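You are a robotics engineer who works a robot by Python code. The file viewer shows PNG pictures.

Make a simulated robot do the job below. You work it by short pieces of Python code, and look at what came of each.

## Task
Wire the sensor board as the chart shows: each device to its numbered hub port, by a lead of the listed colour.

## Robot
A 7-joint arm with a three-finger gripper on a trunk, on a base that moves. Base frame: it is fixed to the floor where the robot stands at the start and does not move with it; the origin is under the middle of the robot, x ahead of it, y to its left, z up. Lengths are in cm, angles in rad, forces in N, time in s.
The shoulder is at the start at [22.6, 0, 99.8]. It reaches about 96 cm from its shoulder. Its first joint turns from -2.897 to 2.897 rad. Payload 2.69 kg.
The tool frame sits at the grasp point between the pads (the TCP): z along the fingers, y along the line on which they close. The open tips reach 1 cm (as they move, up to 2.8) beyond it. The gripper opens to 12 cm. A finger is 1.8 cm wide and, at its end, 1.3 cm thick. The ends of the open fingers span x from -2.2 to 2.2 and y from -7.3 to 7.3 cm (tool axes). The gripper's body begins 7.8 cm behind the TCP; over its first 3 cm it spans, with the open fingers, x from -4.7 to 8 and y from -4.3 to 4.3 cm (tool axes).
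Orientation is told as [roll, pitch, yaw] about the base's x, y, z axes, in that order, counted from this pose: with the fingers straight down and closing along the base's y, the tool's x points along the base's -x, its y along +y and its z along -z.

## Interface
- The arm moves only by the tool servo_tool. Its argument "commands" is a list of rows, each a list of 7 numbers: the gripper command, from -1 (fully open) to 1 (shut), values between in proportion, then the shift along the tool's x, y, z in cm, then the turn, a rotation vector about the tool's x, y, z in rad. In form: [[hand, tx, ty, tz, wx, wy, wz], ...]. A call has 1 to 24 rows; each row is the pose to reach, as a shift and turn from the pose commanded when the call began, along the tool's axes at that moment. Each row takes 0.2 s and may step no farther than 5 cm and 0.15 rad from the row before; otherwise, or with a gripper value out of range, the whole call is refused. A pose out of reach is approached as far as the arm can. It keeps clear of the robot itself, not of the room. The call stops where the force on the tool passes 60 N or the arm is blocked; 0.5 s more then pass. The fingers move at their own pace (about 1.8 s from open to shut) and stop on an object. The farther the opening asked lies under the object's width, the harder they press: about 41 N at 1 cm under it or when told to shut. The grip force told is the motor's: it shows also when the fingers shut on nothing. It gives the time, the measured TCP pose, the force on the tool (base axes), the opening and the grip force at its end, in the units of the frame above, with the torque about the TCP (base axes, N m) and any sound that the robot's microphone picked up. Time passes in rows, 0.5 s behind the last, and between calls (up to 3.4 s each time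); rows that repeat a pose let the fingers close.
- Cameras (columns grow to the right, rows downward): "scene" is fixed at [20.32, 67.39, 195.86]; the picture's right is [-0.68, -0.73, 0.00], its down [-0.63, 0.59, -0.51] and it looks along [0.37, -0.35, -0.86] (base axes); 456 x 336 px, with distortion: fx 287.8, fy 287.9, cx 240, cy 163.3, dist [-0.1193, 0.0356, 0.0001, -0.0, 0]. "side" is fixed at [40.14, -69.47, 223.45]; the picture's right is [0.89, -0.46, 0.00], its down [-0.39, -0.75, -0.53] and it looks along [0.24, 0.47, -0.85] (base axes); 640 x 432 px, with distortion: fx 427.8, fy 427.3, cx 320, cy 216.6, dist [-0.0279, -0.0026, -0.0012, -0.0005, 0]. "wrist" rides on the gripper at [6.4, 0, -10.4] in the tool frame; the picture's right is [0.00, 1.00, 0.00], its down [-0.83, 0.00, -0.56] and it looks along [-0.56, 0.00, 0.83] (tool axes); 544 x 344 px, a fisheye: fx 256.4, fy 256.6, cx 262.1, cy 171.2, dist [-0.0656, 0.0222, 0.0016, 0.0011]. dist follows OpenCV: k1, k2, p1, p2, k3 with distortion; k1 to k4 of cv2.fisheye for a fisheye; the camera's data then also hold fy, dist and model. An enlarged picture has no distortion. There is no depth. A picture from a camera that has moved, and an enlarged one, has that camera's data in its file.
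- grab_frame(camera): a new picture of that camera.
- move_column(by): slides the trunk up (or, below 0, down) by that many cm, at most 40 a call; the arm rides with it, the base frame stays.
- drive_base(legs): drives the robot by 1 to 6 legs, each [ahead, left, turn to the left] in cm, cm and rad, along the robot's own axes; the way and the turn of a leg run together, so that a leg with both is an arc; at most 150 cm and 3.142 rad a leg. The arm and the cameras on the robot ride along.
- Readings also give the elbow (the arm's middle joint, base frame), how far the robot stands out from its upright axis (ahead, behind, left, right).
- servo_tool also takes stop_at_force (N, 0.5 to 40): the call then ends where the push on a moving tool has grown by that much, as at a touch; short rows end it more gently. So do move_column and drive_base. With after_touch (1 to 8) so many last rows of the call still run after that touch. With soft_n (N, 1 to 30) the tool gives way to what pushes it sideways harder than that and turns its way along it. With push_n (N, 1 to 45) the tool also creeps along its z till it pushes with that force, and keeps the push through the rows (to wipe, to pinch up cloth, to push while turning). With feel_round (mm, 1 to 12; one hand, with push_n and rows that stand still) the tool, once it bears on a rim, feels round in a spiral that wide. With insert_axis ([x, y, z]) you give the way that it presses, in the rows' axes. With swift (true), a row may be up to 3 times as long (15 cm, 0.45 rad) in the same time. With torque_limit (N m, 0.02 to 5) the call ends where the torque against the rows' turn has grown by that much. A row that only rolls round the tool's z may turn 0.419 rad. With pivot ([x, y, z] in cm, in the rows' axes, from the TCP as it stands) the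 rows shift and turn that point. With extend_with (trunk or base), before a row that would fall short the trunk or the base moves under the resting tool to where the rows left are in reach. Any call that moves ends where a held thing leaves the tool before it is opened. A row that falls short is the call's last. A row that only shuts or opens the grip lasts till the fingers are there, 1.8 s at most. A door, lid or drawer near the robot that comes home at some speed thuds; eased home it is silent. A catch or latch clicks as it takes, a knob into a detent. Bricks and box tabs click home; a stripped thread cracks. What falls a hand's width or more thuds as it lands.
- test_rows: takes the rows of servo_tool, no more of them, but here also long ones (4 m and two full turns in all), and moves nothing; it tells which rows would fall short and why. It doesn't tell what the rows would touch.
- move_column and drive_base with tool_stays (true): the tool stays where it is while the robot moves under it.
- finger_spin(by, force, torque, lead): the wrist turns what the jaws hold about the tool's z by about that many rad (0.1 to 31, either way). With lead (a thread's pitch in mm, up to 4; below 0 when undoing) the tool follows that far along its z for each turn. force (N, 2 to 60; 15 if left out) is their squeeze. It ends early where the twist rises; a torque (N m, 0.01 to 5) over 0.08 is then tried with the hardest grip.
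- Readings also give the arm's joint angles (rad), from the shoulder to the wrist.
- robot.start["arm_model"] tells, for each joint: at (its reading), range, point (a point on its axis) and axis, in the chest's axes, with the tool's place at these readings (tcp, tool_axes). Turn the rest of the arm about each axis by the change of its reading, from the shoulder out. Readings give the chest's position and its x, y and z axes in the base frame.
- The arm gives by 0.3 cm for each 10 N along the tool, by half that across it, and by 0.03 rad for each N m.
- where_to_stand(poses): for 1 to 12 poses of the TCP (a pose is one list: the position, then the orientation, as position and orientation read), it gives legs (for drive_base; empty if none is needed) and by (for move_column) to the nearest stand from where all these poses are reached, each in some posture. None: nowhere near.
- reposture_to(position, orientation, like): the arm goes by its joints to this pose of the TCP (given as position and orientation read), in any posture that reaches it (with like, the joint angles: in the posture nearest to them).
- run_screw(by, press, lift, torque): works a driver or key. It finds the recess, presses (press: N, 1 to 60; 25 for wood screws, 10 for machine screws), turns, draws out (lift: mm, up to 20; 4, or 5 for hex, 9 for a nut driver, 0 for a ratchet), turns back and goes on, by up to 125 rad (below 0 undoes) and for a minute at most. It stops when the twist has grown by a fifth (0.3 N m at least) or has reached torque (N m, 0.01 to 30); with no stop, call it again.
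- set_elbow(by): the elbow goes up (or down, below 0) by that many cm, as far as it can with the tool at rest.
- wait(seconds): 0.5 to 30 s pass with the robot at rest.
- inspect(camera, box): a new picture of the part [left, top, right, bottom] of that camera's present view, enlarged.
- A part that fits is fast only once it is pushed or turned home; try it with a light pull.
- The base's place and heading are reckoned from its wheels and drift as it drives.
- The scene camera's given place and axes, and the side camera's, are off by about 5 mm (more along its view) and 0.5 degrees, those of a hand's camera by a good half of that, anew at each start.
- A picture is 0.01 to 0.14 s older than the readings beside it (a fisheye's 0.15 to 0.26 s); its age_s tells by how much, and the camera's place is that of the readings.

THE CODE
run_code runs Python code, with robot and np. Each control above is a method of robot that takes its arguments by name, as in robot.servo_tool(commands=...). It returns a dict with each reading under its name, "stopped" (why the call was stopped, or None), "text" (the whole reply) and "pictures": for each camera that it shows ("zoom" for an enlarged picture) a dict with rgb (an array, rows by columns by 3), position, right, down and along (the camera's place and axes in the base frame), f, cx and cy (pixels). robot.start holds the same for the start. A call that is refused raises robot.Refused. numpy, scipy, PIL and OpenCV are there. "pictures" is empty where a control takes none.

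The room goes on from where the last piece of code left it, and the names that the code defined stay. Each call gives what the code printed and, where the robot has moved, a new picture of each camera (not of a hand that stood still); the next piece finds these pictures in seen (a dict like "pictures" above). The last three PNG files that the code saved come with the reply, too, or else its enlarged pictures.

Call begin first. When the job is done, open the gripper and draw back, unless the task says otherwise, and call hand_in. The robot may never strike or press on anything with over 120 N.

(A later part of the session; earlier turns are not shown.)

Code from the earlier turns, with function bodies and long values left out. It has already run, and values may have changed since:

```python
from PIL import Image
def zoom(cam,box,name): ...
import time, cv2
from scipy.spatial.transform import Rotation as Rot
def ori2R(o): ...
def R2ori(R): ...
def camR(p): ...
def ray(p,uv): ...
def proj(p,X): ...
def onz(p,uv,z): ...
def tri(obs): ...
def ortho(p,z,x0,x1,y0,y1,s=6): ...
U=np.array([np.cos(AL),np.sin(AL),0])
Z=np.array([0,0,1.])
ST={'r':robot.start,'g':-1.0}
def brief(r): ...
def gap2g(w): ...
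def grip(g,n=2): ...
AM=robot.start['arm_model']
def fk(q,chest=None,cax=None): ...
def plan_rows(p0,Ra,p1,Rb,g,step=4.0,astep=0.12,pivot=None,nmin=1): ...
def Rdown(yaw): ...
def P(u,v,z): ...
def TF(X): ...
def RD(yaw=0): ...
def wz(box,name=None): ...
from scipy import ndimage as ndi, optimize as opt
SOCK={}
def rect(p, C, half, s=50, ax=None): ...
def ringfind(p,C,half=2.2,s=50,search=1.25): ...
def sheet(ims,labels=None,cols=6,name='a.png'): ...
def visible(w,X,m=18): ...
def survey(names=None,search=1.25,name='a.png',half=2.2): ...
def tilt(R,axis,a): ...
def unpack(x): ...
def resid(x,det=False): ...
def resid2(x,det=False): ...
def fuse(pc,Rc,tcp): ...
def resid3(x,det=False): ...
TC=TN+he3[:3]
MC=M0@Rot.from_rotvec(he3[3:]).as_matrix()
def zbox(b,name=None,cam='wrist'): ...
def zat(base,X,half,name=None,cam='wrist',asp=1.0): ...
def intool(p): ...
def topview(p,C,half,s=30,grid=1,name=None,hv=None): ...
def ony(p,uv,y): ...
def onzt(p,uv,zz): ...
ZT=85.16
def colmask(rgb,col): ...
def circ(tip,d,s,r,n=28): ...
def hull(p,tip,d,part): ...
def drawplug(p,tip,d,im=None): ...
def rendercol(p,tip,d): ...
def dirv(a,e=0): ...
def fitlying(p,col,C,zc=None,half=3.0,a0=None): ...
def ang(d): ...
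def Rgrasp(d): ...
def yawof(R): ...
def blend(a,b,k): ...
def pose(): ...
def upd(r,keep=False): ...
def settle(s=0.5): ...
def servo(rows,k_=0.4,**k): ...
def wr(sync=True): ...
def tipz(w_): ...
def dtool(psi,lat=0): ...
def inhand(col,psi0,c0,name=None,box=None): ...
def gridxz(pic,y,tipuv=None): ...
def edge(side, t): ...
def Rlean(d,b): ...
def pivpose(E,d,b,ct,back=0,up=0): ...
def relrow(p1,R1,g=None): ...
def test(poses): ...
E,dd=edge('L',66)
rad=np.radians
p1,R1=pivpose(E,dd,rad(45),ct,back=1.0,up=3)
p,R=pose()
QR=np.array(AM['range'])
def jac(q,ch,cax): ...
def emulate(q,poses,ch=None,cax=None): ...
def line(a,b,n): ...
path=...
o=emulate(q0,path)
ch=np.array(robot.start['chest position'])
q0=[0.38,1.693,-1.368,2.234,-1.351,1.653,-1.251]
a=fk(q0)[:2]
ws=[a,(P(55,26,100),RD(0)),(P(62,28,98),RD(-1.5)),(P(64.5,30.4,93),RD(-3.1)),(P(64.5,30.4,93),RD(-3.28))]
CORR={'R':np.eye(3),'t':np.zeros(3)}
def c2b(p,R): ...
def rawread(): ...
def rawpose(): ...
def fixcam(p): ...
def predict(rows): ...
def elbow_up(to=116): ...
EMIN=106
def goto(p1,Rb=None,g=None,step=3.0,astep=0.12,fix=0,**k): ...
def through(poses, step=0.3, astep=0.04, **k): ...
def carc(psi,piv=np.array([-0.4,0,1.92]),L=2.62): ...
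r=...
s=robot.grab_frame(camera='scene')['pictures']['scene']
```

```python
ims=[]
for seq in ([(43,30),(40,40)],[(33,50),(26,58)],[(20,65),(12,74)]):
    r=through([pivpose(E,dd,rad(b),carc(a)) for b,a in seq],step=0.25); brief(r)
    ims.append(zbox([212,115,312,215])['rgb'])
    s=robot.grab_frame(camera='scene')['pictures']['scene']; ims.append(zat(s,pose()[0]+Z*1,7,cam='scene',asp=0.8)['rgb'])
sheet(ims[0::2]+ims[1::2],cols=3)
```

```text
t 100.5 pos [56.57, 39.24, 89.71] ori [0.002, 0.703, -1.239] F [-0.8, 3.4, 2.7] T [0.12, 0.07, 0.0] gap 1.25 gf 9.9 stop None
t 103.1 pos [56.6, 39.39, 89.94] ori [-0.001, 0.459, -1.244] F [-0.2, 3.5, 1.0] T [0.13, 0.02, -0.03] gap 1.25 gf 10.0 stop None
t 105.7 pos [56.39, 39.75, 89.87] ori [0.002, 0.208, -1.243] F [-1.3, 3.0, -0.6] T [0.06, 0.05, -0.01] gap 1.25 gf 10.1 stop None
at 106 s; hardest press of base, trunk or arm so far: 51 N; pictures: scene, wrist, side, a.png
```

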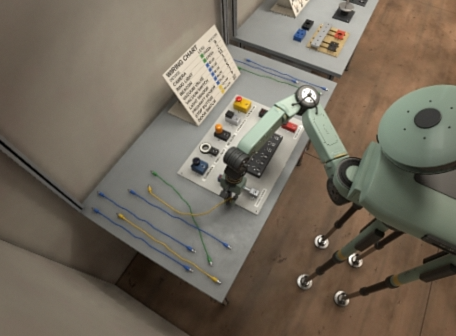

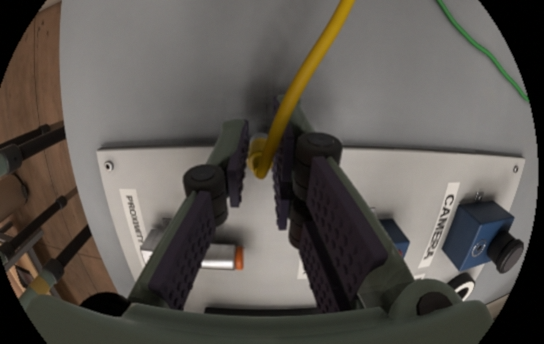

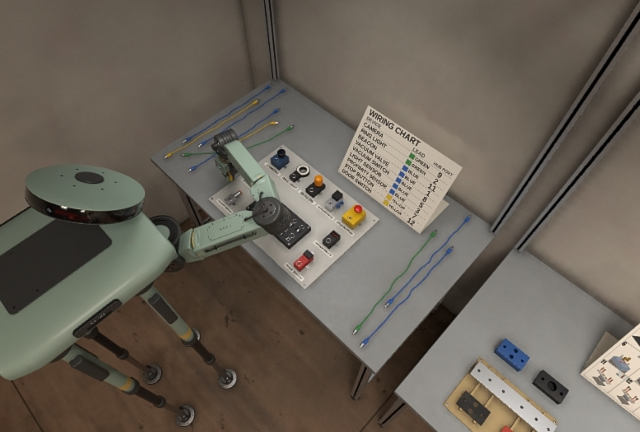

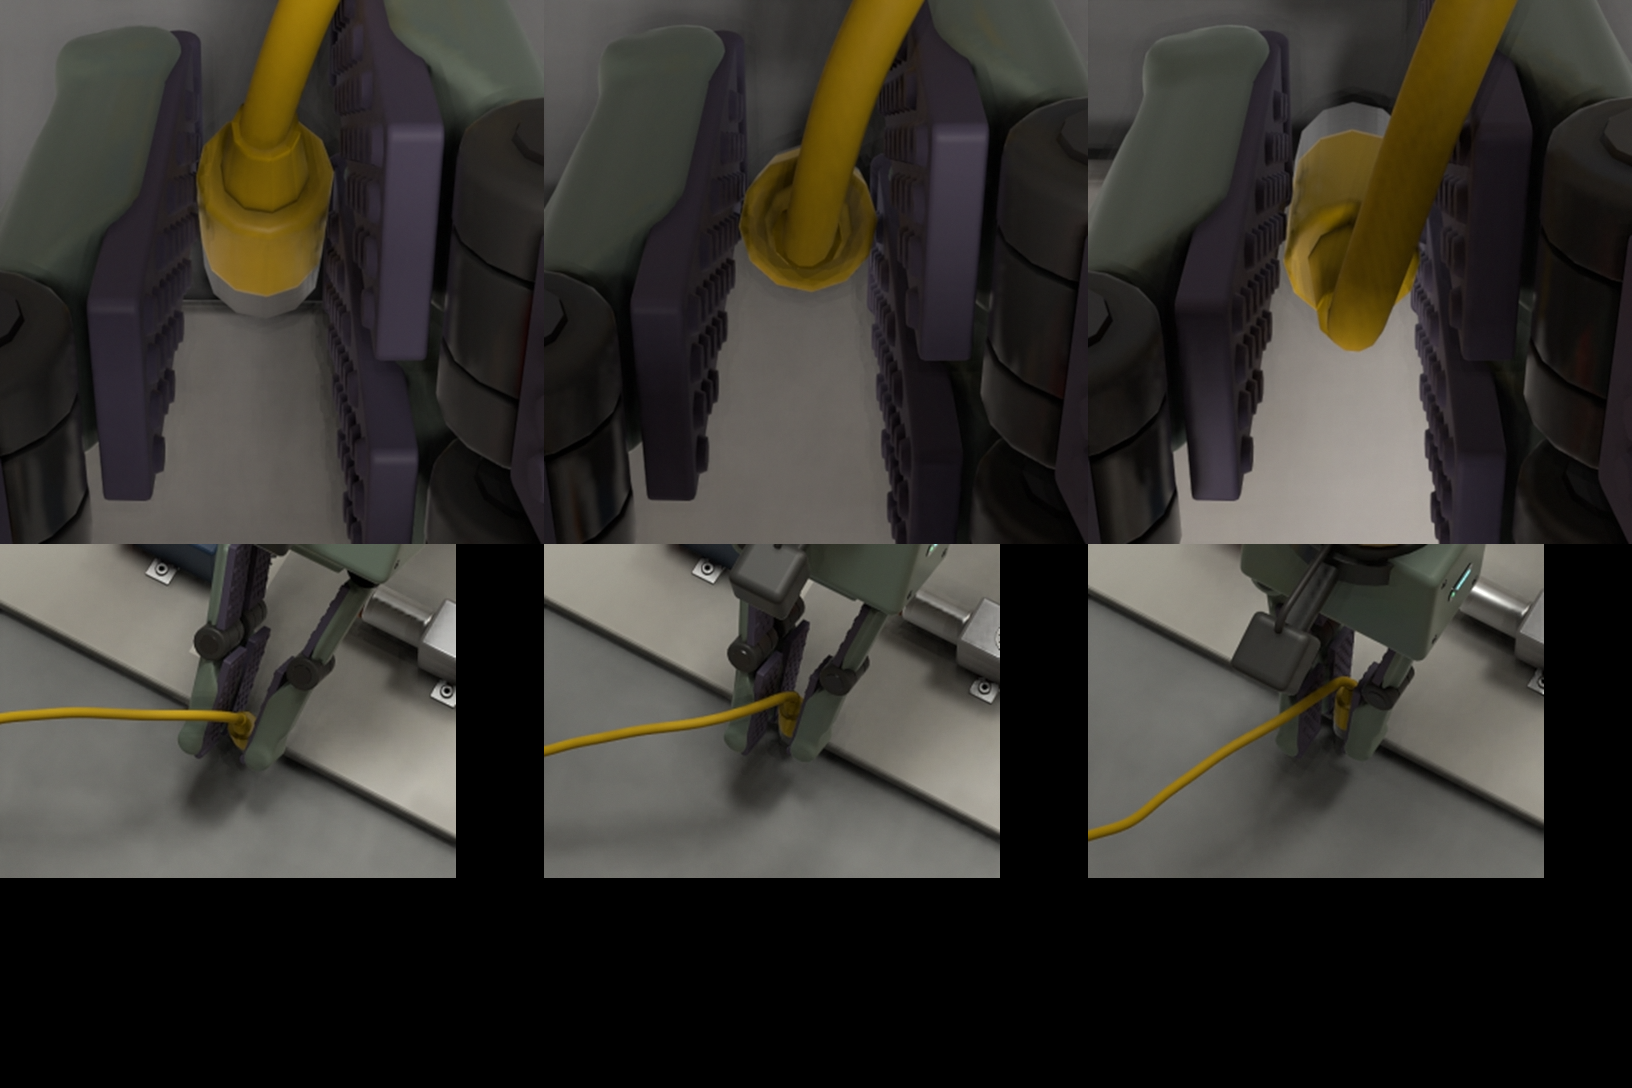

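```python
ims=[]
r=through([pivpose(E,dd,rad(5),carc(82)),pivpose(E,dd,0,np.array([-0.25,0,4.5]))],step=0.25); brief(r); ims.append(zbox([212,115,312,215])['rgb'])
r=through([pivpose(E,dd,0,np.array([-0.15,0,3.85]))],step=0.12); brief(r); ims.append(zbox([212,115,312,215])['rgb'])
r=through([pivpose(E,dd,0,np.array([-0.15,0,3.85]),back=0.5,up=2)],step=0.5); brief(r); ims.append(zbox([212,115,312,215])['rgb'])
sheet(ims,cols=3)
```

```text
t 107.7 pos [56.36, 39.71, 89.86] ori [0.0, 0.005, -1.243] F [-1.0, 1.1, 1.5] T [-0.01, -0.03, 0.03] gap 1.25 gf 10.4 stop None
t 109.4 pos [56.36, 39.78, 89.77] ori [0.001, 0.004, -1.243] F [-1.6, 0.9, 9.0] T [0.01, 0.06, -0.01] gap 1.25 gf 9.7 stop None
t 110.8 pos [56.17, 40.22, 91.26] ori [-0.003, -0.001, -1.243] F [0.3, -0.5, 0.3] T [0.0, -0.01, 0.0] gap 1.25 gf 9.4 stop None
at 111 s; hardest press of base, trunk or arm so far: 51 N; pictures: scene, wrist, side, a.png
```

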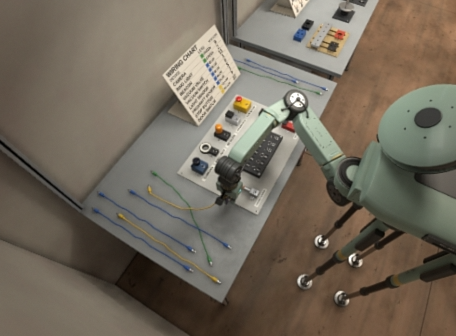

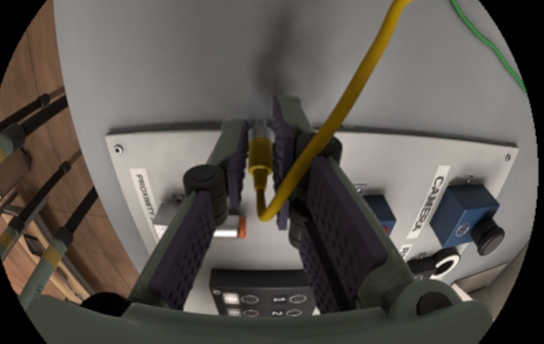

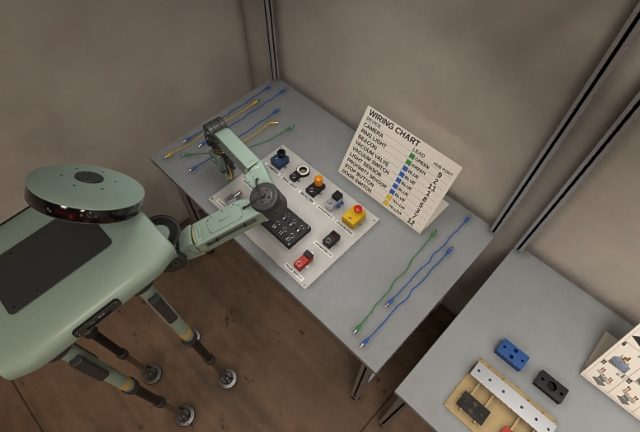

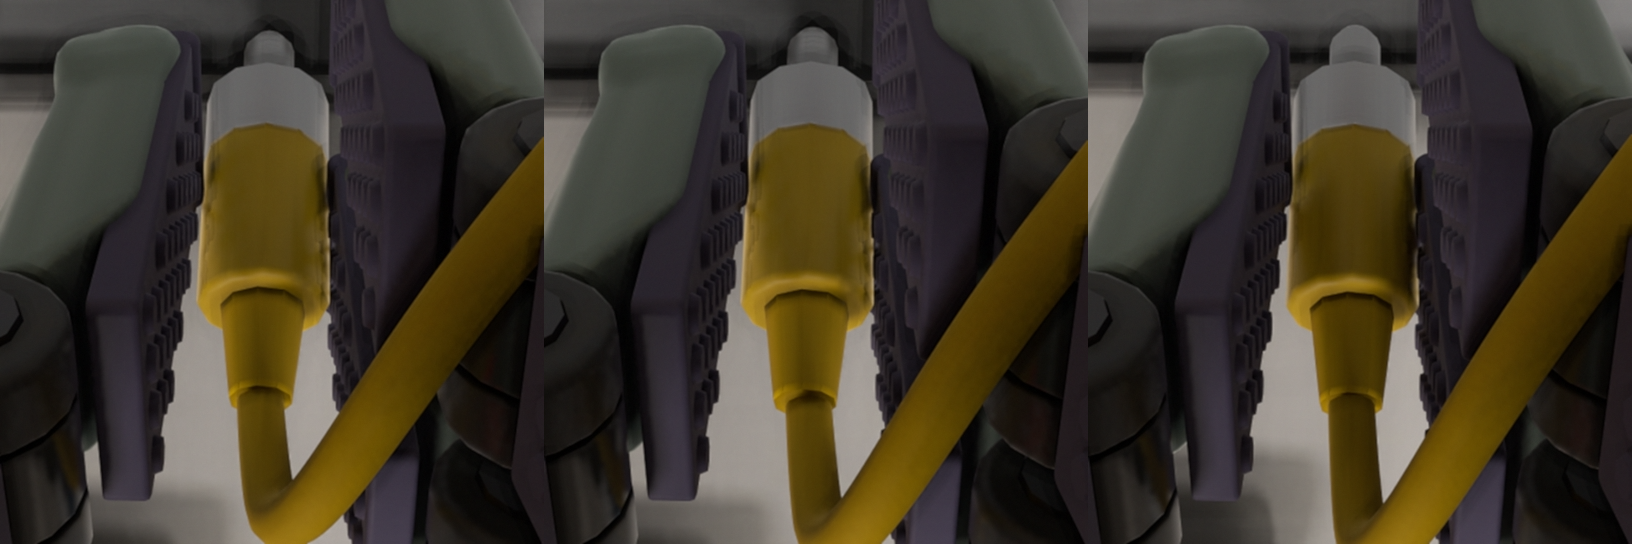

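```python
def pproj(z,X):
    c=(X-z['position'])@camR(z); return np.stack([z['f']*c[...,0]/c[...,2]+z['cx'],z['f']*c[...,1]/c[...,2]+z['cy']],-1)
def contour(z,tip,d):
    # visible model edges: points, outward points, kind
    o=np.array(z['position']); v=o-(tip-2.3*d); a=v-(v@d)*d; a/=np.linalg.norm(a); b=np.cross(d,a)
    pts=[];nrm=[];kind=[]
    def arc(s,r,t0,t1,n,sg,k):
        t=np.linspace(t0,t1,n); X=tip-s*d+r*(np.outer(np.cos(t),a)+np.outer(np.sin(t),b)); uv=pproj(z,X); tg=np.gradient(uv,axis=0); nn=np.c_[tg[:,1],-tg[:,0]]; nn/=np.linalg.norm(nn,axis=1)[:,None]
        ax=pproj(z,X+0.1*d)-uv; nn*=np.sign((nn*ax).sum(1))[:,None]*sg; pts.append(uv); nrm.append(nn); kind.extend([k]*n)
    def side(s0,s1,r0,r1,n,k):
        for sg in (1,-1):
            s=np.linspace(s0,s1,n); r=np.linspace(r0,r1,n); X=tip-np.outer(s,d)+np.outer(r,sg*b+0.07*a); uv=pproj(z,X); nn=pproj(z,X+0.1*sg*b)-uv; nn/=np.linalg.norm(nn,axis=1)[:,None]; pts.append(uv); nrm.append(nn); kind.extend([k]*n)
    arc(1.0,0.635,-1.0,1.0,14,1,0); arc(1.8,0.635,-1.15,1.15,18,1,1)
    arc(3.6,0.40,-1.0,1.0,10,1,2); arc(4.6,0.25,-0.9,0.9,6,1,2)
    side(1.1,1.7,0.635,0.635,4,0); side(1.9,3.4,0.635,0.635,8,1); side(3.9,4.5,0.37,0.29,4,3)
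    return np.vstack(pts),np.vstack(nrm),np.array(kind)
def edgefit(z,col,starts,prior=None):
    M=colmask(z['rgb'],col); G=np.log(z['rgb'].astype(np.float32).mean(2)+10)
    def un(x): d=dtool(x[3],x[4]); return x[:3]+2.7*d,d
    def mk(sig):
        Ms=cv2.GaussianBlur(M,(0,0),sig); Gs=cv2.GaussianBlur(G,(0,0),sig); h=1.3*sig
        def S(I,uv): return ndi.map_coordinates(I,[uv[:,1],uv[:,0]],order=1,mode='nearest')
        def cost(x):
            tip,d=un(x); uv,n,k=contour(z,tip,d)
            dm=S(Ms,uv-h*n)-S(Ms,uv+h*n); gi,go,g0=S(Gs,uv-h*n),S(Gs,uv+h*n),S(Gs,uv)
            sc=np.where(k==1,dm,0)+np.where(k==3,0.5*dm,0)+np.where(k==0,0.7*np.tanh(np.abs(gi-go)/0.2),0)+np.where(k==2,0.7*np.tanh(np.maximum(np.abs(gi-go),1.5*((gi+go)/2-g0))/0.2),0)
            return -sc.sum()+(prior(x) if prior else 0)
        return cost
    res=[]; cs=[mk(6),mk(3),mk(1.5)]
    for x in starts:
        x=np.array(x,float)
        for c,f in zip(cs,(1,0.5,0.25)):
            o=opt.minimize(c,x,method='Nelder-Mead',options=dict(xatol=0.003,fatol=0.01,maxfev=400,initial_simplex=np.vstack([x,x+f*np.diag([0.2,0.08,0.3,0.12,0.04])]))); x=o.x
        res.append((o.fun,x))
    res.sort(key=lambda t:t[0]); x=res[0][1]; tip,d=un(x)
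    im=np.clip(z['rgb']*1.4,0,255).astype(np.uint8)
    for u in contour(z,tip,d)[0]: cv2.circle(im,(int(round(u[0])),int(round(u[1]))),1,(255,0,255),-1)
    cv2.polylines(im,[np.round(hull(z,tip,d,'pin')).astype(np.int32)],True,(0,255,255),1)
    return tip,d,res,im
def inhand(col,psi0=90,c0=(-0.3,0.03,1.7),name=None,show=3,spread=(0,-15,15)):
    z=intool(zbox([212,110,312,210])); c0=np.array(c0,float); vd=(c0-TC)/np.linalg.norm(c0-TC); pv=np.cross(vd,[0,1,0])
    starts=[np.r_[c0+k*pv,rad(psi0+a),0] for a in spread for k in (0,-0.3,0.3)]
    tip,d,res,im=edgefit(z,col,starts,prior=lambda x:(x[4]/0.1)**2+((x[1]-0.03)/0.2)**2)
    for f,x in res[:show]: print('  fit %.1f c'%-f,x[:3],'psi %.1f lat %.1f'%(np.degrees(x[3]),np.degrees(x[4])),'tip',x[:3]+2.7*dtool(x[3],x[4]))
    if name: Image.fromarray(im).save(name)
    ST['z']=z
    return tip,d,im
t0=time.time(); ht,hd,im=inhand('y',105,name='a.png',show=9); print(time.time()-t0)
```

```text
fit 43.5 c [-1.264  0.001  2.358] psi 120.0 lat -0.6 tip [ 0.084 -0.027  4.697]
  fit 43.4 c [-1.236  0.     2.302] psi 119.4 lat -0.6 tip [ 0.091 -0.027  4.654]
  fit 43.3 c [-1.215  0.001  2.262] psi 119.0 lat -0.5 tip [ 0.096 -0.025  4.623]
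  fit 43.2 c [-1.212  0.001  2.256] psi 118.9 lat -0.5 tip [ 0.092 -0.024  4.62 ]
  fit 43.2 c [-1.211  0.001  2.254] psi 118.9 lat -0.5 tip [ 0.094 -0.025  4.617]
  fit 41.1 c [-1.203  0.011  2.238] psi 118.8 lat 0.2 tip [0.098 0.019 4.604]
  fit 26.2 c [-1.016  0.021  2.273] psi 87.3 lat -2.3 tip [-1.143 -0.087  4.968]
  fit 21.6 c [-1.155  0.005  3.08 ] psi 99.2 lat -0.7 tip [-0.723 -0.03   5.745]
  fit 10.1 c [-0.886  0.026  3.712] psi 123.8 lat 2.2 tip [0.616 0.128 5.953]
10.107887744903564
at 111 s; hardest press of base, trunk or arm so far: 51 N; pictures: a.png
```

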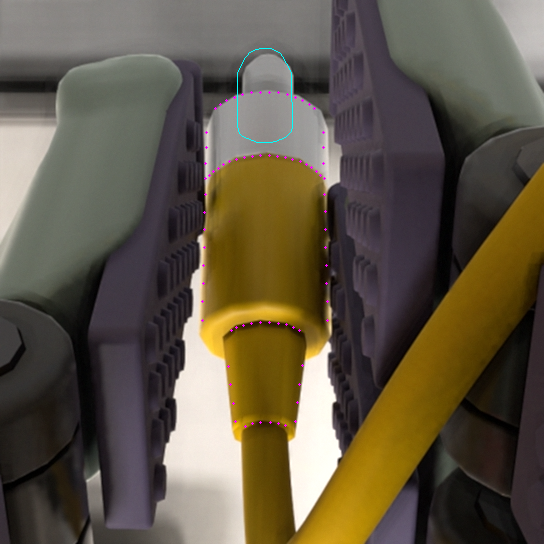

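```python
Rl=Rlean(dd,rad(-35))
tipw=P(62,25,ZT+0.25)
goto(tipw+Z*2-Rl@ht,Rl); goto(tipw-Rl@ht,Rl,step=0.7)
grip(gap2g(2.2),2); p,R=pose(); goto(p+Z*6,Rlean(dd,0),g=gap2g(4)); goto(P(62,27,97)); r=settle(); brief(r)
w=wr(); topview(w,P(64,28,85.8),12,s=25,grid=2,name='a.png');
```

```text
t 118.2 pos [50.51, 45.03, 97.01] ori [0.001, -0.001, -1.24] F [-0.3, 0.8, 0.0] T [-0.04, 0.02, 0.03] gap 4.07 gf 0.1 stop None
at 118 s; hardest press of base, trunk or arm so far: 51 N; pictures: scene, wrist, side, a.png
```

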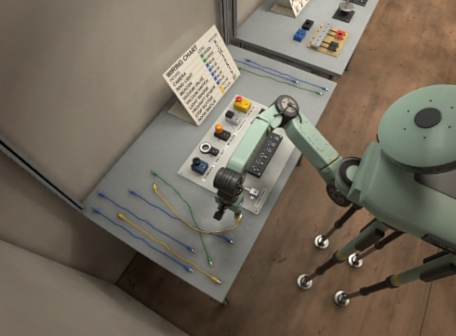

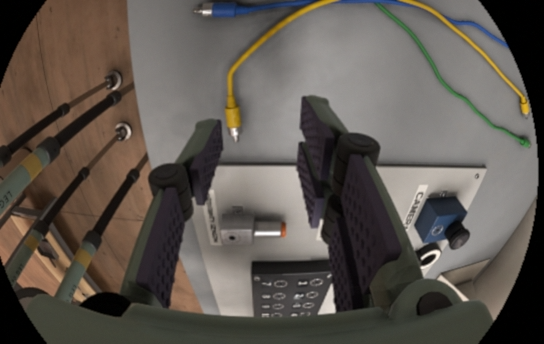

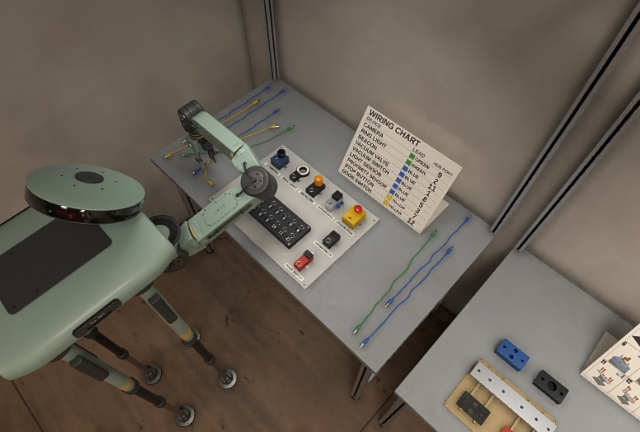

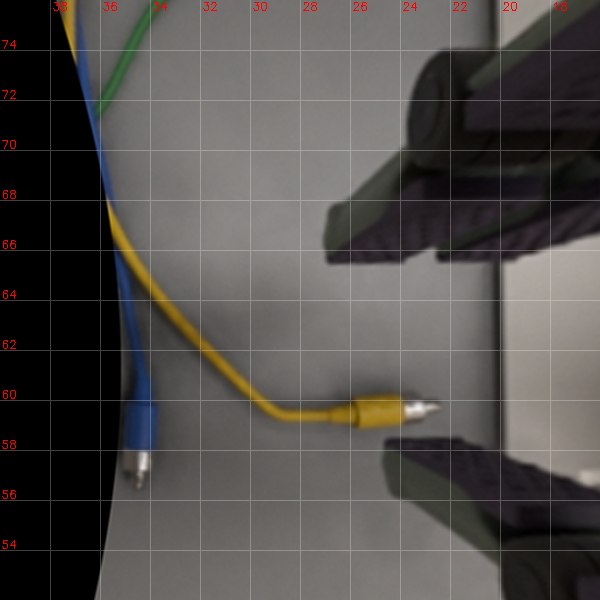

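```python
USED=set()
def pnp(names=None,minsc=1300,maxn=8,show=None):
    w=wr(); cand=[n for n in (names or SOCK) if n not in USED and visible(w,SOCK[n])]
    obs=[]; ims=[]
    for n in cand:
        z=zat(w,SOCK[n],2.4); Xc,sc,im=ringfind(z,SOCK[n],half=2.0,search=1.0); ims.append(cv2.resize(im,(120,120)))
        if sc>minsc: obs.append((n,camR(z).T@((Xc-z['position'])/np.linalg.norm(Xc-z['position'])),Xc-SOCK[n]))
        if len(obs)>=maxn: break
    if show and ims: sheet(ims,cand,cols=8,name=show)
    if len(obs)<2: print('too few'); return None
    pt,Rt=w['tcp']; X=np.array([SOCK[o[0]] for o in obs]); D=np.array([o[1] for o in obs])
    def res(x):
        R=Rot.from_rotvec(x[3:]).as_matrix()@Rt; c=(X-(pt+x[:3]+R@TC))@(R@MC); c/=np.linalg.norm(c,axis=1)[:,None]
        return np.r_[((c-D)/0.0002).ravel(),x[:3]/0.3,x[3:]/0.003]
    o=opt.least_squares(res,np.zeros(6),loss='soft_l1')
    print('pnp n',len(obs),'dpos(uvz)',TF(o.x[:3]),'drot mrad',o.x[3:]*1000,'rms %.2f'%np.sqrt((res(o.x)[:-6]**2).mean()))
    return o.x,pt
LOC=[]
for p,R in [(P(62,4,100),RD(-1.57)),(P(70,-2,102),RD(-2.6)),(P(66,-12,102),RD(-1.0))]:
    goto(p,R,g=-1); settle(); LOC.append(pnp(['1','12','6','7','prox','light','camera','beacon','door','vac','stop','3','10']))
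```

```text
pnp n 8 dpos(uvz) [-0.053 -0.011  0.002] drot mrad [ 1.436  0.321 -0.309] rms 0.30
pnp n 8 dpos(uvz) [-0.067 -0.003 -0.001] drot mrad [ 0.162 -0.444  0.005] rms 0.14
pnp n 6 dpos(uvz) [-0.025  0.018 -0.036] drot mrad [0.345 0.379 0.278] rms 0.19
at 127 s; hardest press of base, trunk or arm so far: 51 N; pictures: scene, wrist, side, 450_zoom.png, 451_zoom.png, 452_zoom.png
```

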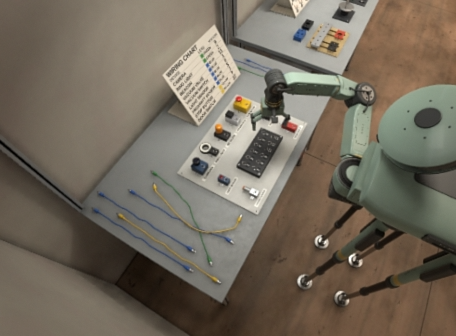

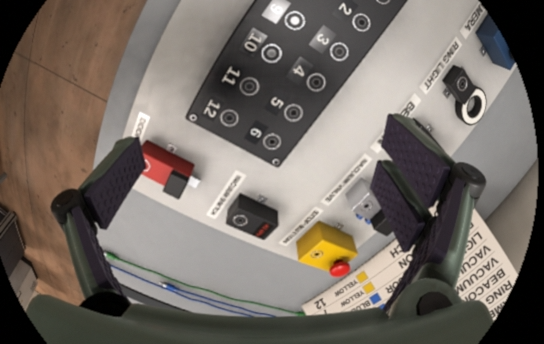

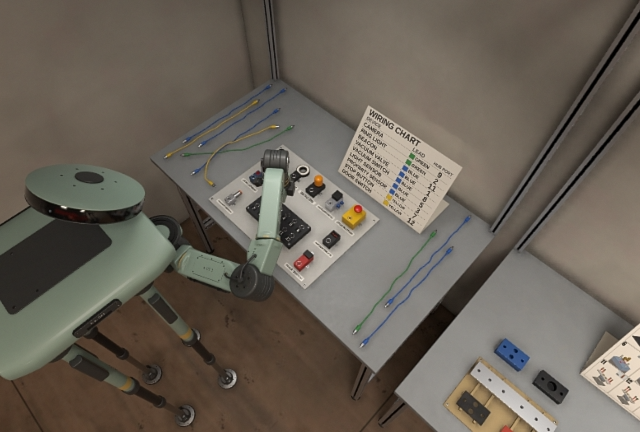

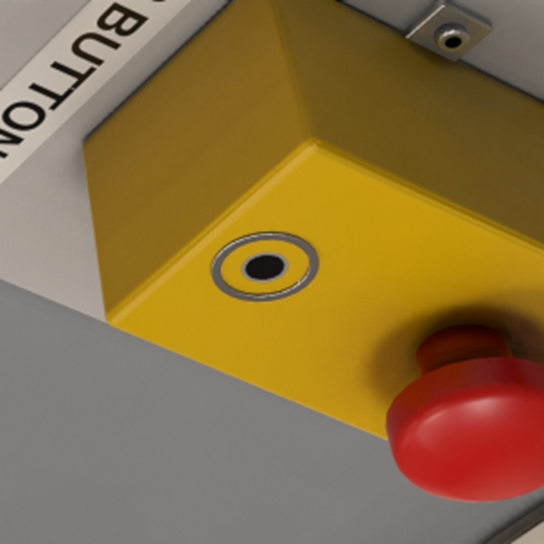

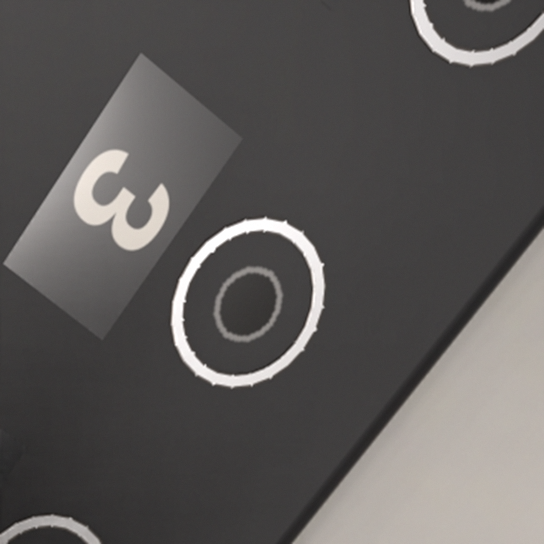

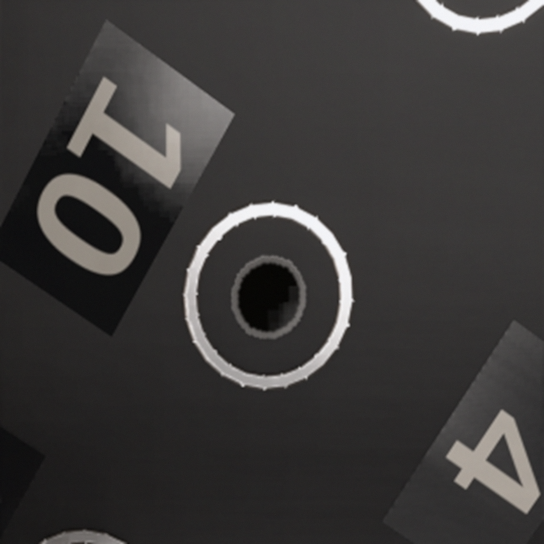

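```python
def wrap(a): return (a+np.pi)%(2*np.pi)-np.pi
def cur_yaw():
    y=yawof(pose()[1]); c=-1.9-ST['r']['joint angles'][6]; return c+wrap(y-c)
def branch(y,p1):
    t=TF(p1); c=-2.05+0.026*np.clip(t[1],-50,40); return c+wrap(y-c)
def swing(p1,y1,R1=None,g=None,step=3.0,astep=0.12):
    # move with the yaw going the unwrapped way to y1
    p0,Ra=pose(); y0=cur_yaw(); n=int(np.ceil(abs(y1-y0)/1.3))
    if R1 is None: R1=RD(y1)
    for k in range(1,n): goto(p0+(p1-p0)*k/n,RD(y0+(y1-y0)*k/n),g,step,astep)
    return goto(p1,R1,g,step,astep)
def bright(im,k=1.4): return np.clip(im*k,0,255).astype(np.uint8)
def small(im,s=360): return cv2.resize(im,(int(im.shape[1]*s/im.shape[0]),s),interpolation=cv2.INTER_AREA)
def hover(col,tip,d,zs=ZT,h=8,yaw=None):
    Rg=Rgrasp(d); pg=tip-2.8*d; pg[2]=zs+h
    y=branch(yawof(Rg),pg) if yaw is None else yaw
    p=pose()[0]
    swing(np.r_[pg[:2],max(p[2],pg[2])],y,g=gap2g(3.5)); goto(pg); settle(); w=wr(); z=zat(w,tip-2.3*d,3.6)
    tip,d,q=fitlying(z,col,tip-2.7*d,zc=zs+0.65,a0=ang(d),half=2.0); print('hover',TF(tip),round(ang(d),3),round(q,2))
    return tip,d,q,drawplug(z,tip,d)
def pick(col,tip,d,zs=ZT,XR=0.8,gclose=1.03,lift=4):
    pg=tip-(3.6-XR)*d
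    goto([pg[0],pg[1],zs+4.4],Rgrasp(d),g=gap2g(2.1)); grip(gap2g(2.1),2); settle(); w=wr(); z=zat(w,tip-2.3*d,3.0)
    t2,d2,q=fitlying(z,col,tip-2.7*d,zc=zs+0.65,a0=ang(d),half=1.0); print('near',TF(t2),round(ang(d2),3),round(q,2)); im=drawplug(z,t2,d2)
    if q<0.8 or np.linalg.norm(t2-tip)>0.8: Image.fromarray(im).save('a.png'); raise RuntimeError('poor fit')
    tip,d=t2,d2; pg=tip-(3.6-XR)*d
    goto([pg[0],pg[1],zs+3.05],Rgrasp(d),k_=0)
    r=servo([[ST['g'],0,0,0.1*k,0,0,0] for k in range(1,9)],stop_at_force=2.5); zt=pose()[0][2]-zs
    print('touch at %.2f'%zt,r['force'],r['stopped'] is not None)
    r=servo([[gap2g(gclose),0,0,0.05*k,0,0,0] for k in (1,2,3,3,3)],k_=0); print('closed',r['finger_gap'],r['gripper_force'],r['force'])
    upd(r); p,R=pose(); r=goto(p+Z*lift,step=1.5); print('lifted',r['finger_gap'],r['gripper_force'],r['force'])
    return im
CORR['t']=CORR['t']-0.045*U
tip,d=P(59.8,22.4,ZT+.65),dirv(-1.5)
goto(P(62,10,100),RD(-1.4),g=gap2g(3.5))
tip,d,q,im0=hover('y',tip,d)
im1=pick('y',tip,d); settle()
ht,hd,im2=inhand('y',0,(-0.1,0.03,1.9),spread=(0,))
sheet([small(i) for i in (im0,im1,im2)])
```

```text
hover [59.816 22.244 85.81 ] -1.474 0.91
near [59.697 22.201 85.81 ] -1.471 0.92
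touch at 2.67 [-0.1, 0.0, 0.1] True
closed 1.3 6.4 [0.1, -0.3, 5.6]
lifted 1.3 6.7 [-0.1, 0.0, -0.6]
  fit 41.1 c [-0.119  0.002  2.166] psi -1.6 lat 0.1 tip [-2.817  0.005  2.089]
  fit 41.0 c [-0.09   0.004  2.117] psi -1.1 lat 0.0 tip [-2.789  0.006  2.062]
  fit 40.4 c [-0.052  0.006  2.064] psi 0.6 lat 0.2 tip [-2.752  0.015  2.093]
at 140 s; hardest press of base, trunk or arm so far: 51 N; pictures: scene, wrist, side, a.png
```

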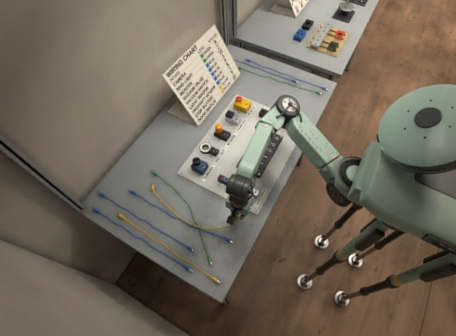

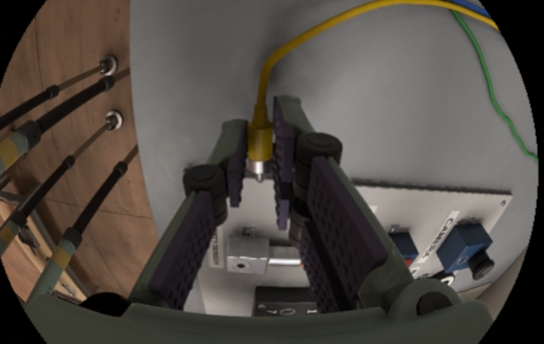

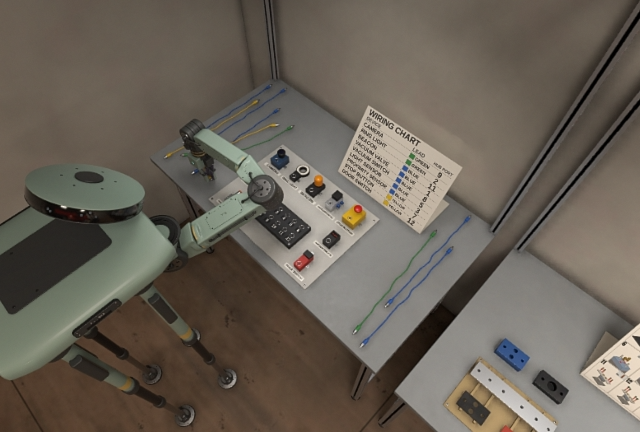

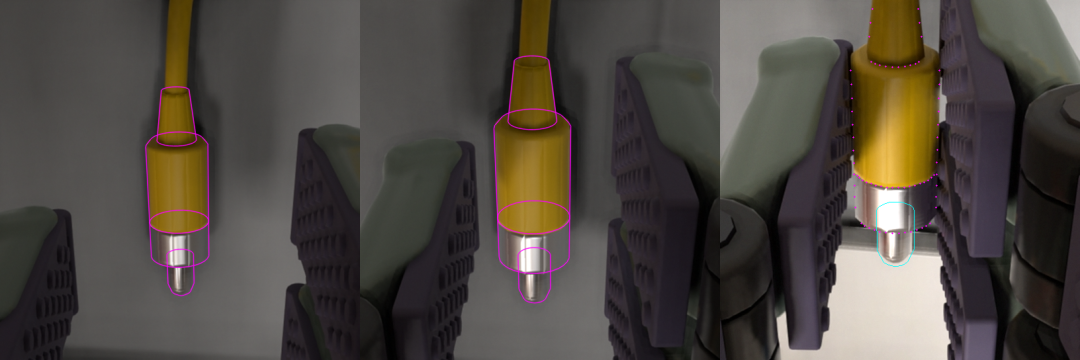

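```python
PATH=[(45,(-2.45,2.0)),(35,(-2.41,2.38)),(25,(-2.31,2.75)),(17,(-2.14,3.08)),(12,(-1.83,3.33)),(8,(-1.4,3.5)),(4,(-0.9,3.62)),(0,(-0.45,3.7))]
def PP(E,dd,b,c,**k): return pivpose(E,dd,rad(b),np.array([c[0],0,c[1]]),**k)
def pre_pivot(E,dd,yaw=None):
    p1,R1=PP(E,dd,*PATH[0],back=1.0,up=2.5); pv=p1.copy(); pv[2]=max(pose()[0][2],ZT+6.5)
    y=branch(yawof(Rlean(dd,0)),pv) if yaw is None else yaw
    swing(pv,y); elbow_up(118); goto(p1,R1); elbow_up(114); settle(); wr()
    goto(*PP(E,dd,*PATH[0],back=0.6,up=0.6),step=1); settle(); wr()
    return through([PP(E,dd,*PATH[0],back=0.3,up=0.15),PP(E,dd,*PATH[0],up=0.13)],step=0.2)
E,dd=edge('L',66)
r=pre_pivot(E,dd); brief(r); ims=[small(zbox([212,110,312,210])['rgb'],300)]
for seg,ups in ((PATH[1:3],(0.1,0.07)),(PATH[3:5],(0.03,0)),(PATH[5:6],(0,)),(PATH[6:7],(0,))):
    r=through([PP(E,dd,b,c,up=u_) for (b,c),u_ in zip(seg,ups)],step=0.2); print(r['force'],r['finger_gap'],r['gripper_force'],r['elbow'][2]); ims.append(small(zbox([212,110,312,210])['rgb'],300))
sheet([bright(i) for i in ims])
```

```text
t 149.1 pos [56.42, 40.0, 88.81] ori [0.005, 0.79, -1.239] F [-0.2, 0.2, 0.1] T [0.02, 0.04, 0.01] gap 1.3 gf 6.9 stop None
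[0.2, -0.5, 0.6] 1.3 6.5 115.71
[0.1, 1.0, -0.7] 1.3 6.6 114.42
[-0.2, -0.4, -0.5] 1.3 6.6 114.59
[0.9, -0.3, -0.2] 1.3 6.6 114.5
at 155 s; hardest press of base, trunk or arm so far: 51 N; pictures: scene, wrist, side, a.png
```

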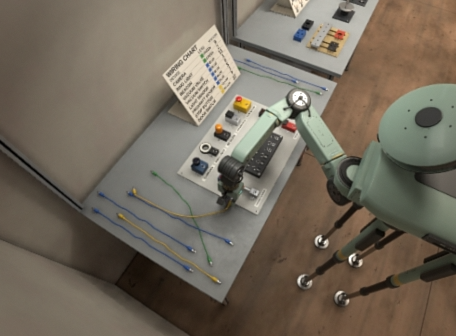

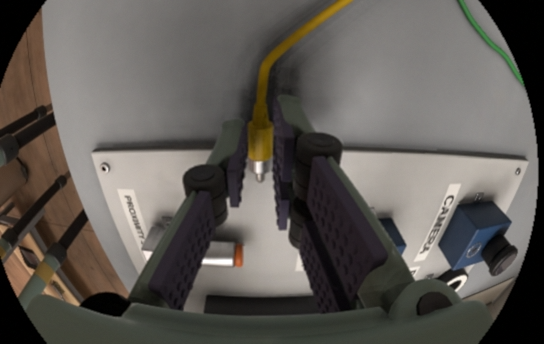

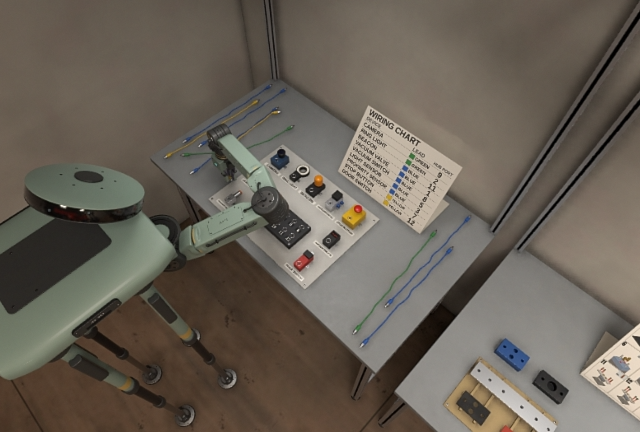

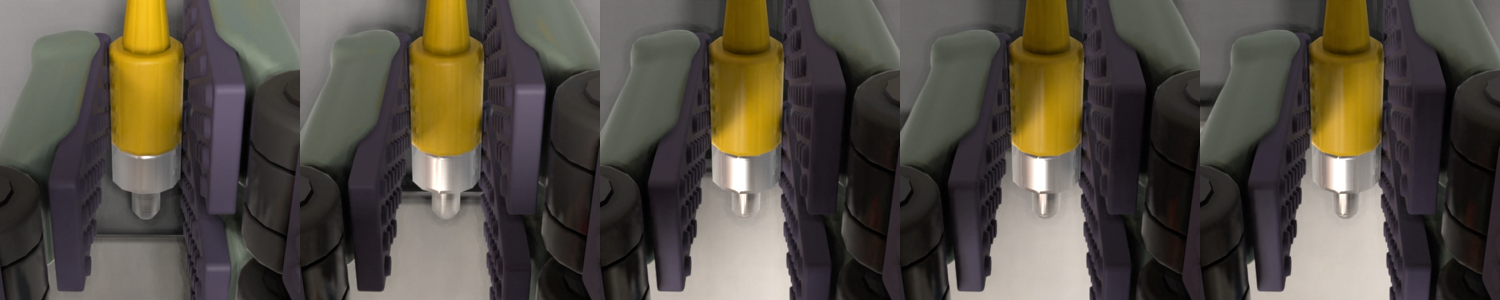

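```python
p,R=pose(); goto(p+Z*2)
p1,R1=PP(E,dd,*PATH[0],back=1.0,up=2.0); goto(p1,R1); settle(); wr()
goto(*PP(E,dd,*PATH[0],back=0.5,up=0.3),step=1); settle(); w=wr()
z=zbox([232,150,292,210]); pt,Rt=z['tcp']
im=topview(z,E+Z*0.62-dd*0.5,1.5,s=200,grid=0.5)
print(TF(E),TF(pt+Rt@np.array([-2.45,0,2.0])))
Image.fromarray(bright(im,1.5)).save('a.png')
```

```text
[66.   19.88 85.16] [66.057 20.673 85.721]
at 161 s; hardest press of base, trunk or arm so far: 51 N; pictures: scene, wrist, side, a.png
```

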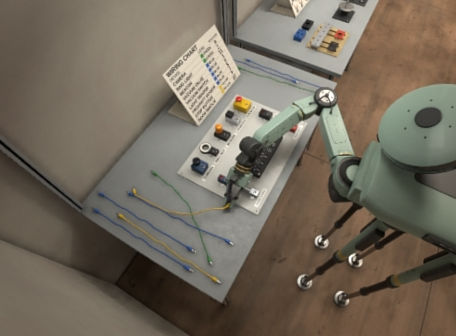

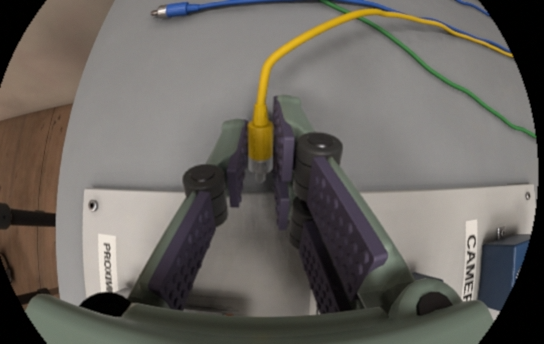

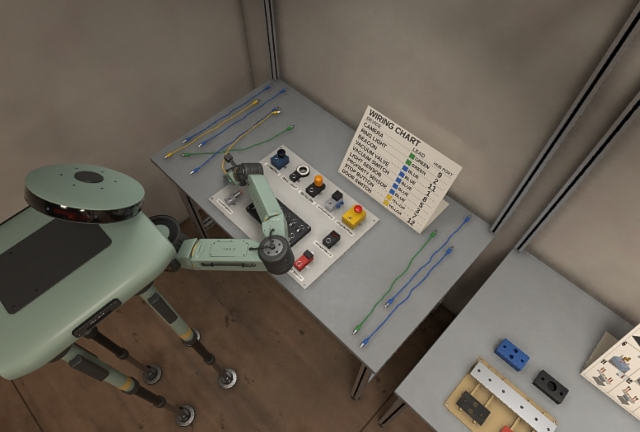

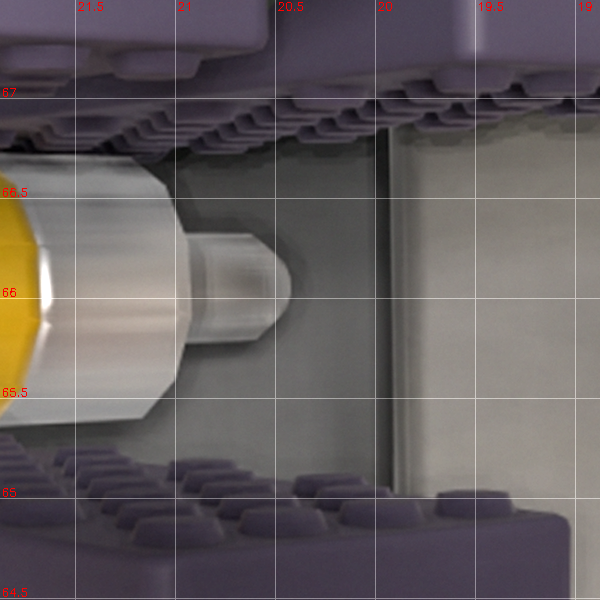

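```python
PATH=[(45,(-2.45,2.0)),(45,(-2.43,2.32)),(43,(-2.37,2.6)),(35,(-2.28,2.86)),(26,(-2.14,3.15)),(18,(-1.84,3.41)),(11,(-1.39,3.59)),(5,(-0.9,3.69)),(0,(-0.45,3.72))]
def hb(): settle(); return bright(small(zbox([212,110,312,210])['rgb'],300))
r=through([PP(E,dd,*PATH[0],back=0.15,up=0.08),PP(E,dd,*PATH[0],back=-0.05,up=0.08),PP(E,dd,*PATH[1],back=-0.1,up=0.0),PP(E,dd,*PATH[2],back=-0.1,up=-0.05)],step=0.12); brief(r); ims=[hb()]
r=through([PP(E,dd,*PATH[k],back=-0.1,up=-0.05) for k in (3,4)],step=0.2); brief(r); ims.append(hb())
sheet(ims)
```

```text
t 164.0 pos [56.43, 39.5, 89.01] ori [-0.007, 0.754, -1.244] F [-1.4, 6.1, 2.1] T [0.18, 0.04, -0.03] gap 1.3 gf 7.3 stop None
t 166.8 pos [56.18, 39.85, 89.2] ori [-0.001, 0.456, -1.244] F [-2.3, 2.8, 0.3] T [0.11, 0.04, -0.03] gap 1.3 gf 8.0 stop None
at 167 s; hardest press of base, trunk or arm so far: 51 N; pictures: scene, wrist, side, a.png
```

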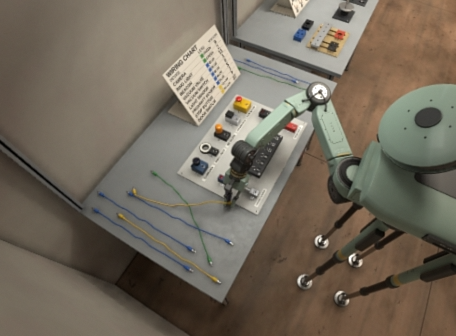

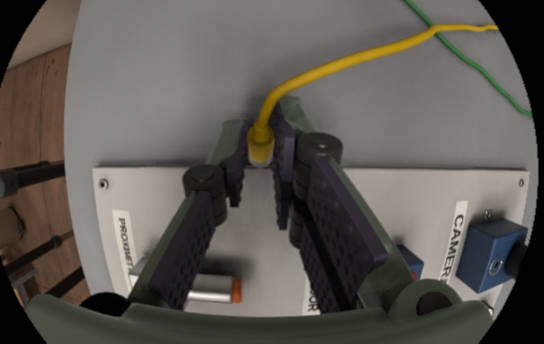

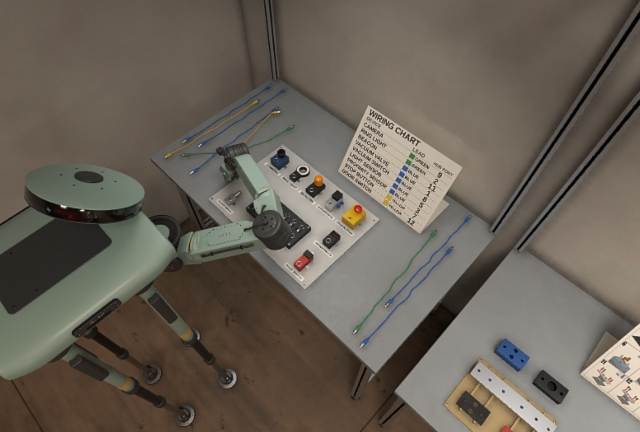

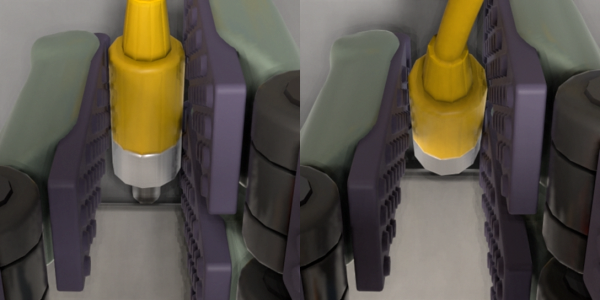

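```python
ims=[]
for k in (5,6,7):
    r=through([PP(E,dd,*PATH[k],back=-0.05,up=-0.05)],step=0.2); print(r['force'],r['finger_gap'],r['gripper_force']); ims.append(hb())
ht,hd,im=inhand('y',75,(-0.3,0.03,1.7)); sheet(ims+[small(im,300)])
```

```text
[-0.3, 2.1, -0.4] 1.3 7.4
[-2.4, 5.6, 1.3] 1.3 7.7
[-2.2, 4.9, 0.2] 1.3 7.8
  fit 27.8 c [-0.528  0.029  1.244] psi 80.5 lat -1.0 tip [-0.972 -0.016  3.906]
  fit 27.8 c [-0.529  0.029  1.248] psi 80.5 lat -1.0 tip [-0.974 -0.016  3.91 ]
  fit 27.8 c [-0.534  0.029  1.258] psi 80.5 lat -1.0 tip [-0.978 -0.016  3.921]
at 173 s; hardest press of base, trunk or arm so far: 51 N; pictures: scene, wrist, side, a.png
```

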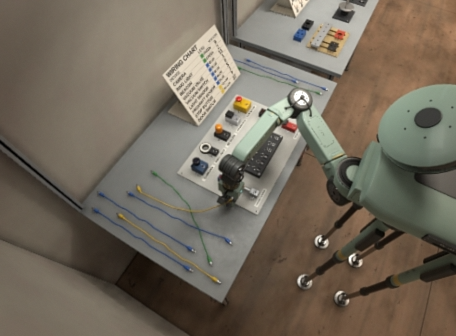

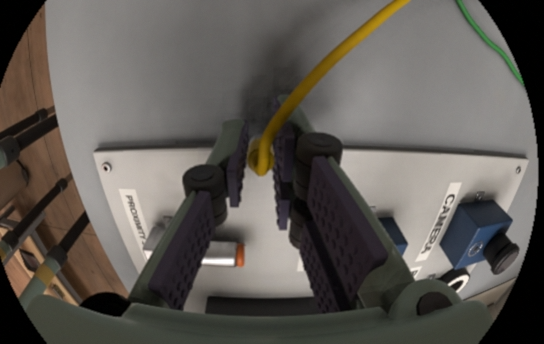

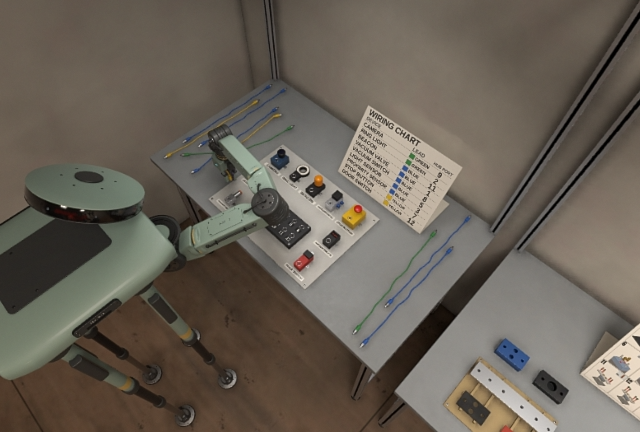

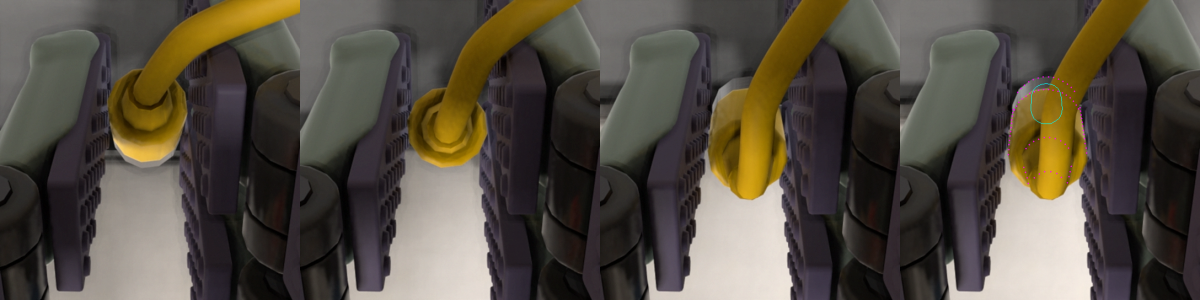

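```python
r=through([PP(E,dd,0,(-0.55,3.75),back=-0.05,up=-0.05)],step=0.15); print(r['force'],r['finger_gap'],r['gripper_force']); ims=[hb()]
r=through([PP(E,dd,0,(-0.55,3.75),back=0.4,up=0.2),PP(E,dd,0,(-0.55,3.75),back=0.6,up=2.5)],step=0.5); print(r['force'],r['finger_gap'],r['gripper_force']); settle()
ht,hd,im=inhand('y',90,(-0.55,0.03,1.3)); sheet(ims+[im])
```

```text
[-1.4, 5.7, -0.2] 1.32 7.5
[0.9, -0.2, 0.1] 1.32 7.1
  fit 23.4 c [-0.691  0.028  1.335] psi 98.6 lat 1.7 tip [-0.286  0.107  4.003]
  fit 23.3 c [-0.75   0.025  1.443] psi 99.2 lat 1.5 tip [-0.318  0.097  4.108]
  fit 23.2 c [-0.76   0.026  1.462] psi 99.3 lat 1.5 tip [-0.322  0.097  4.125]
at 178 s; hardest press of base, trunk or arm so far: 51 N; pictures: scene, wrist, side, a.png
```

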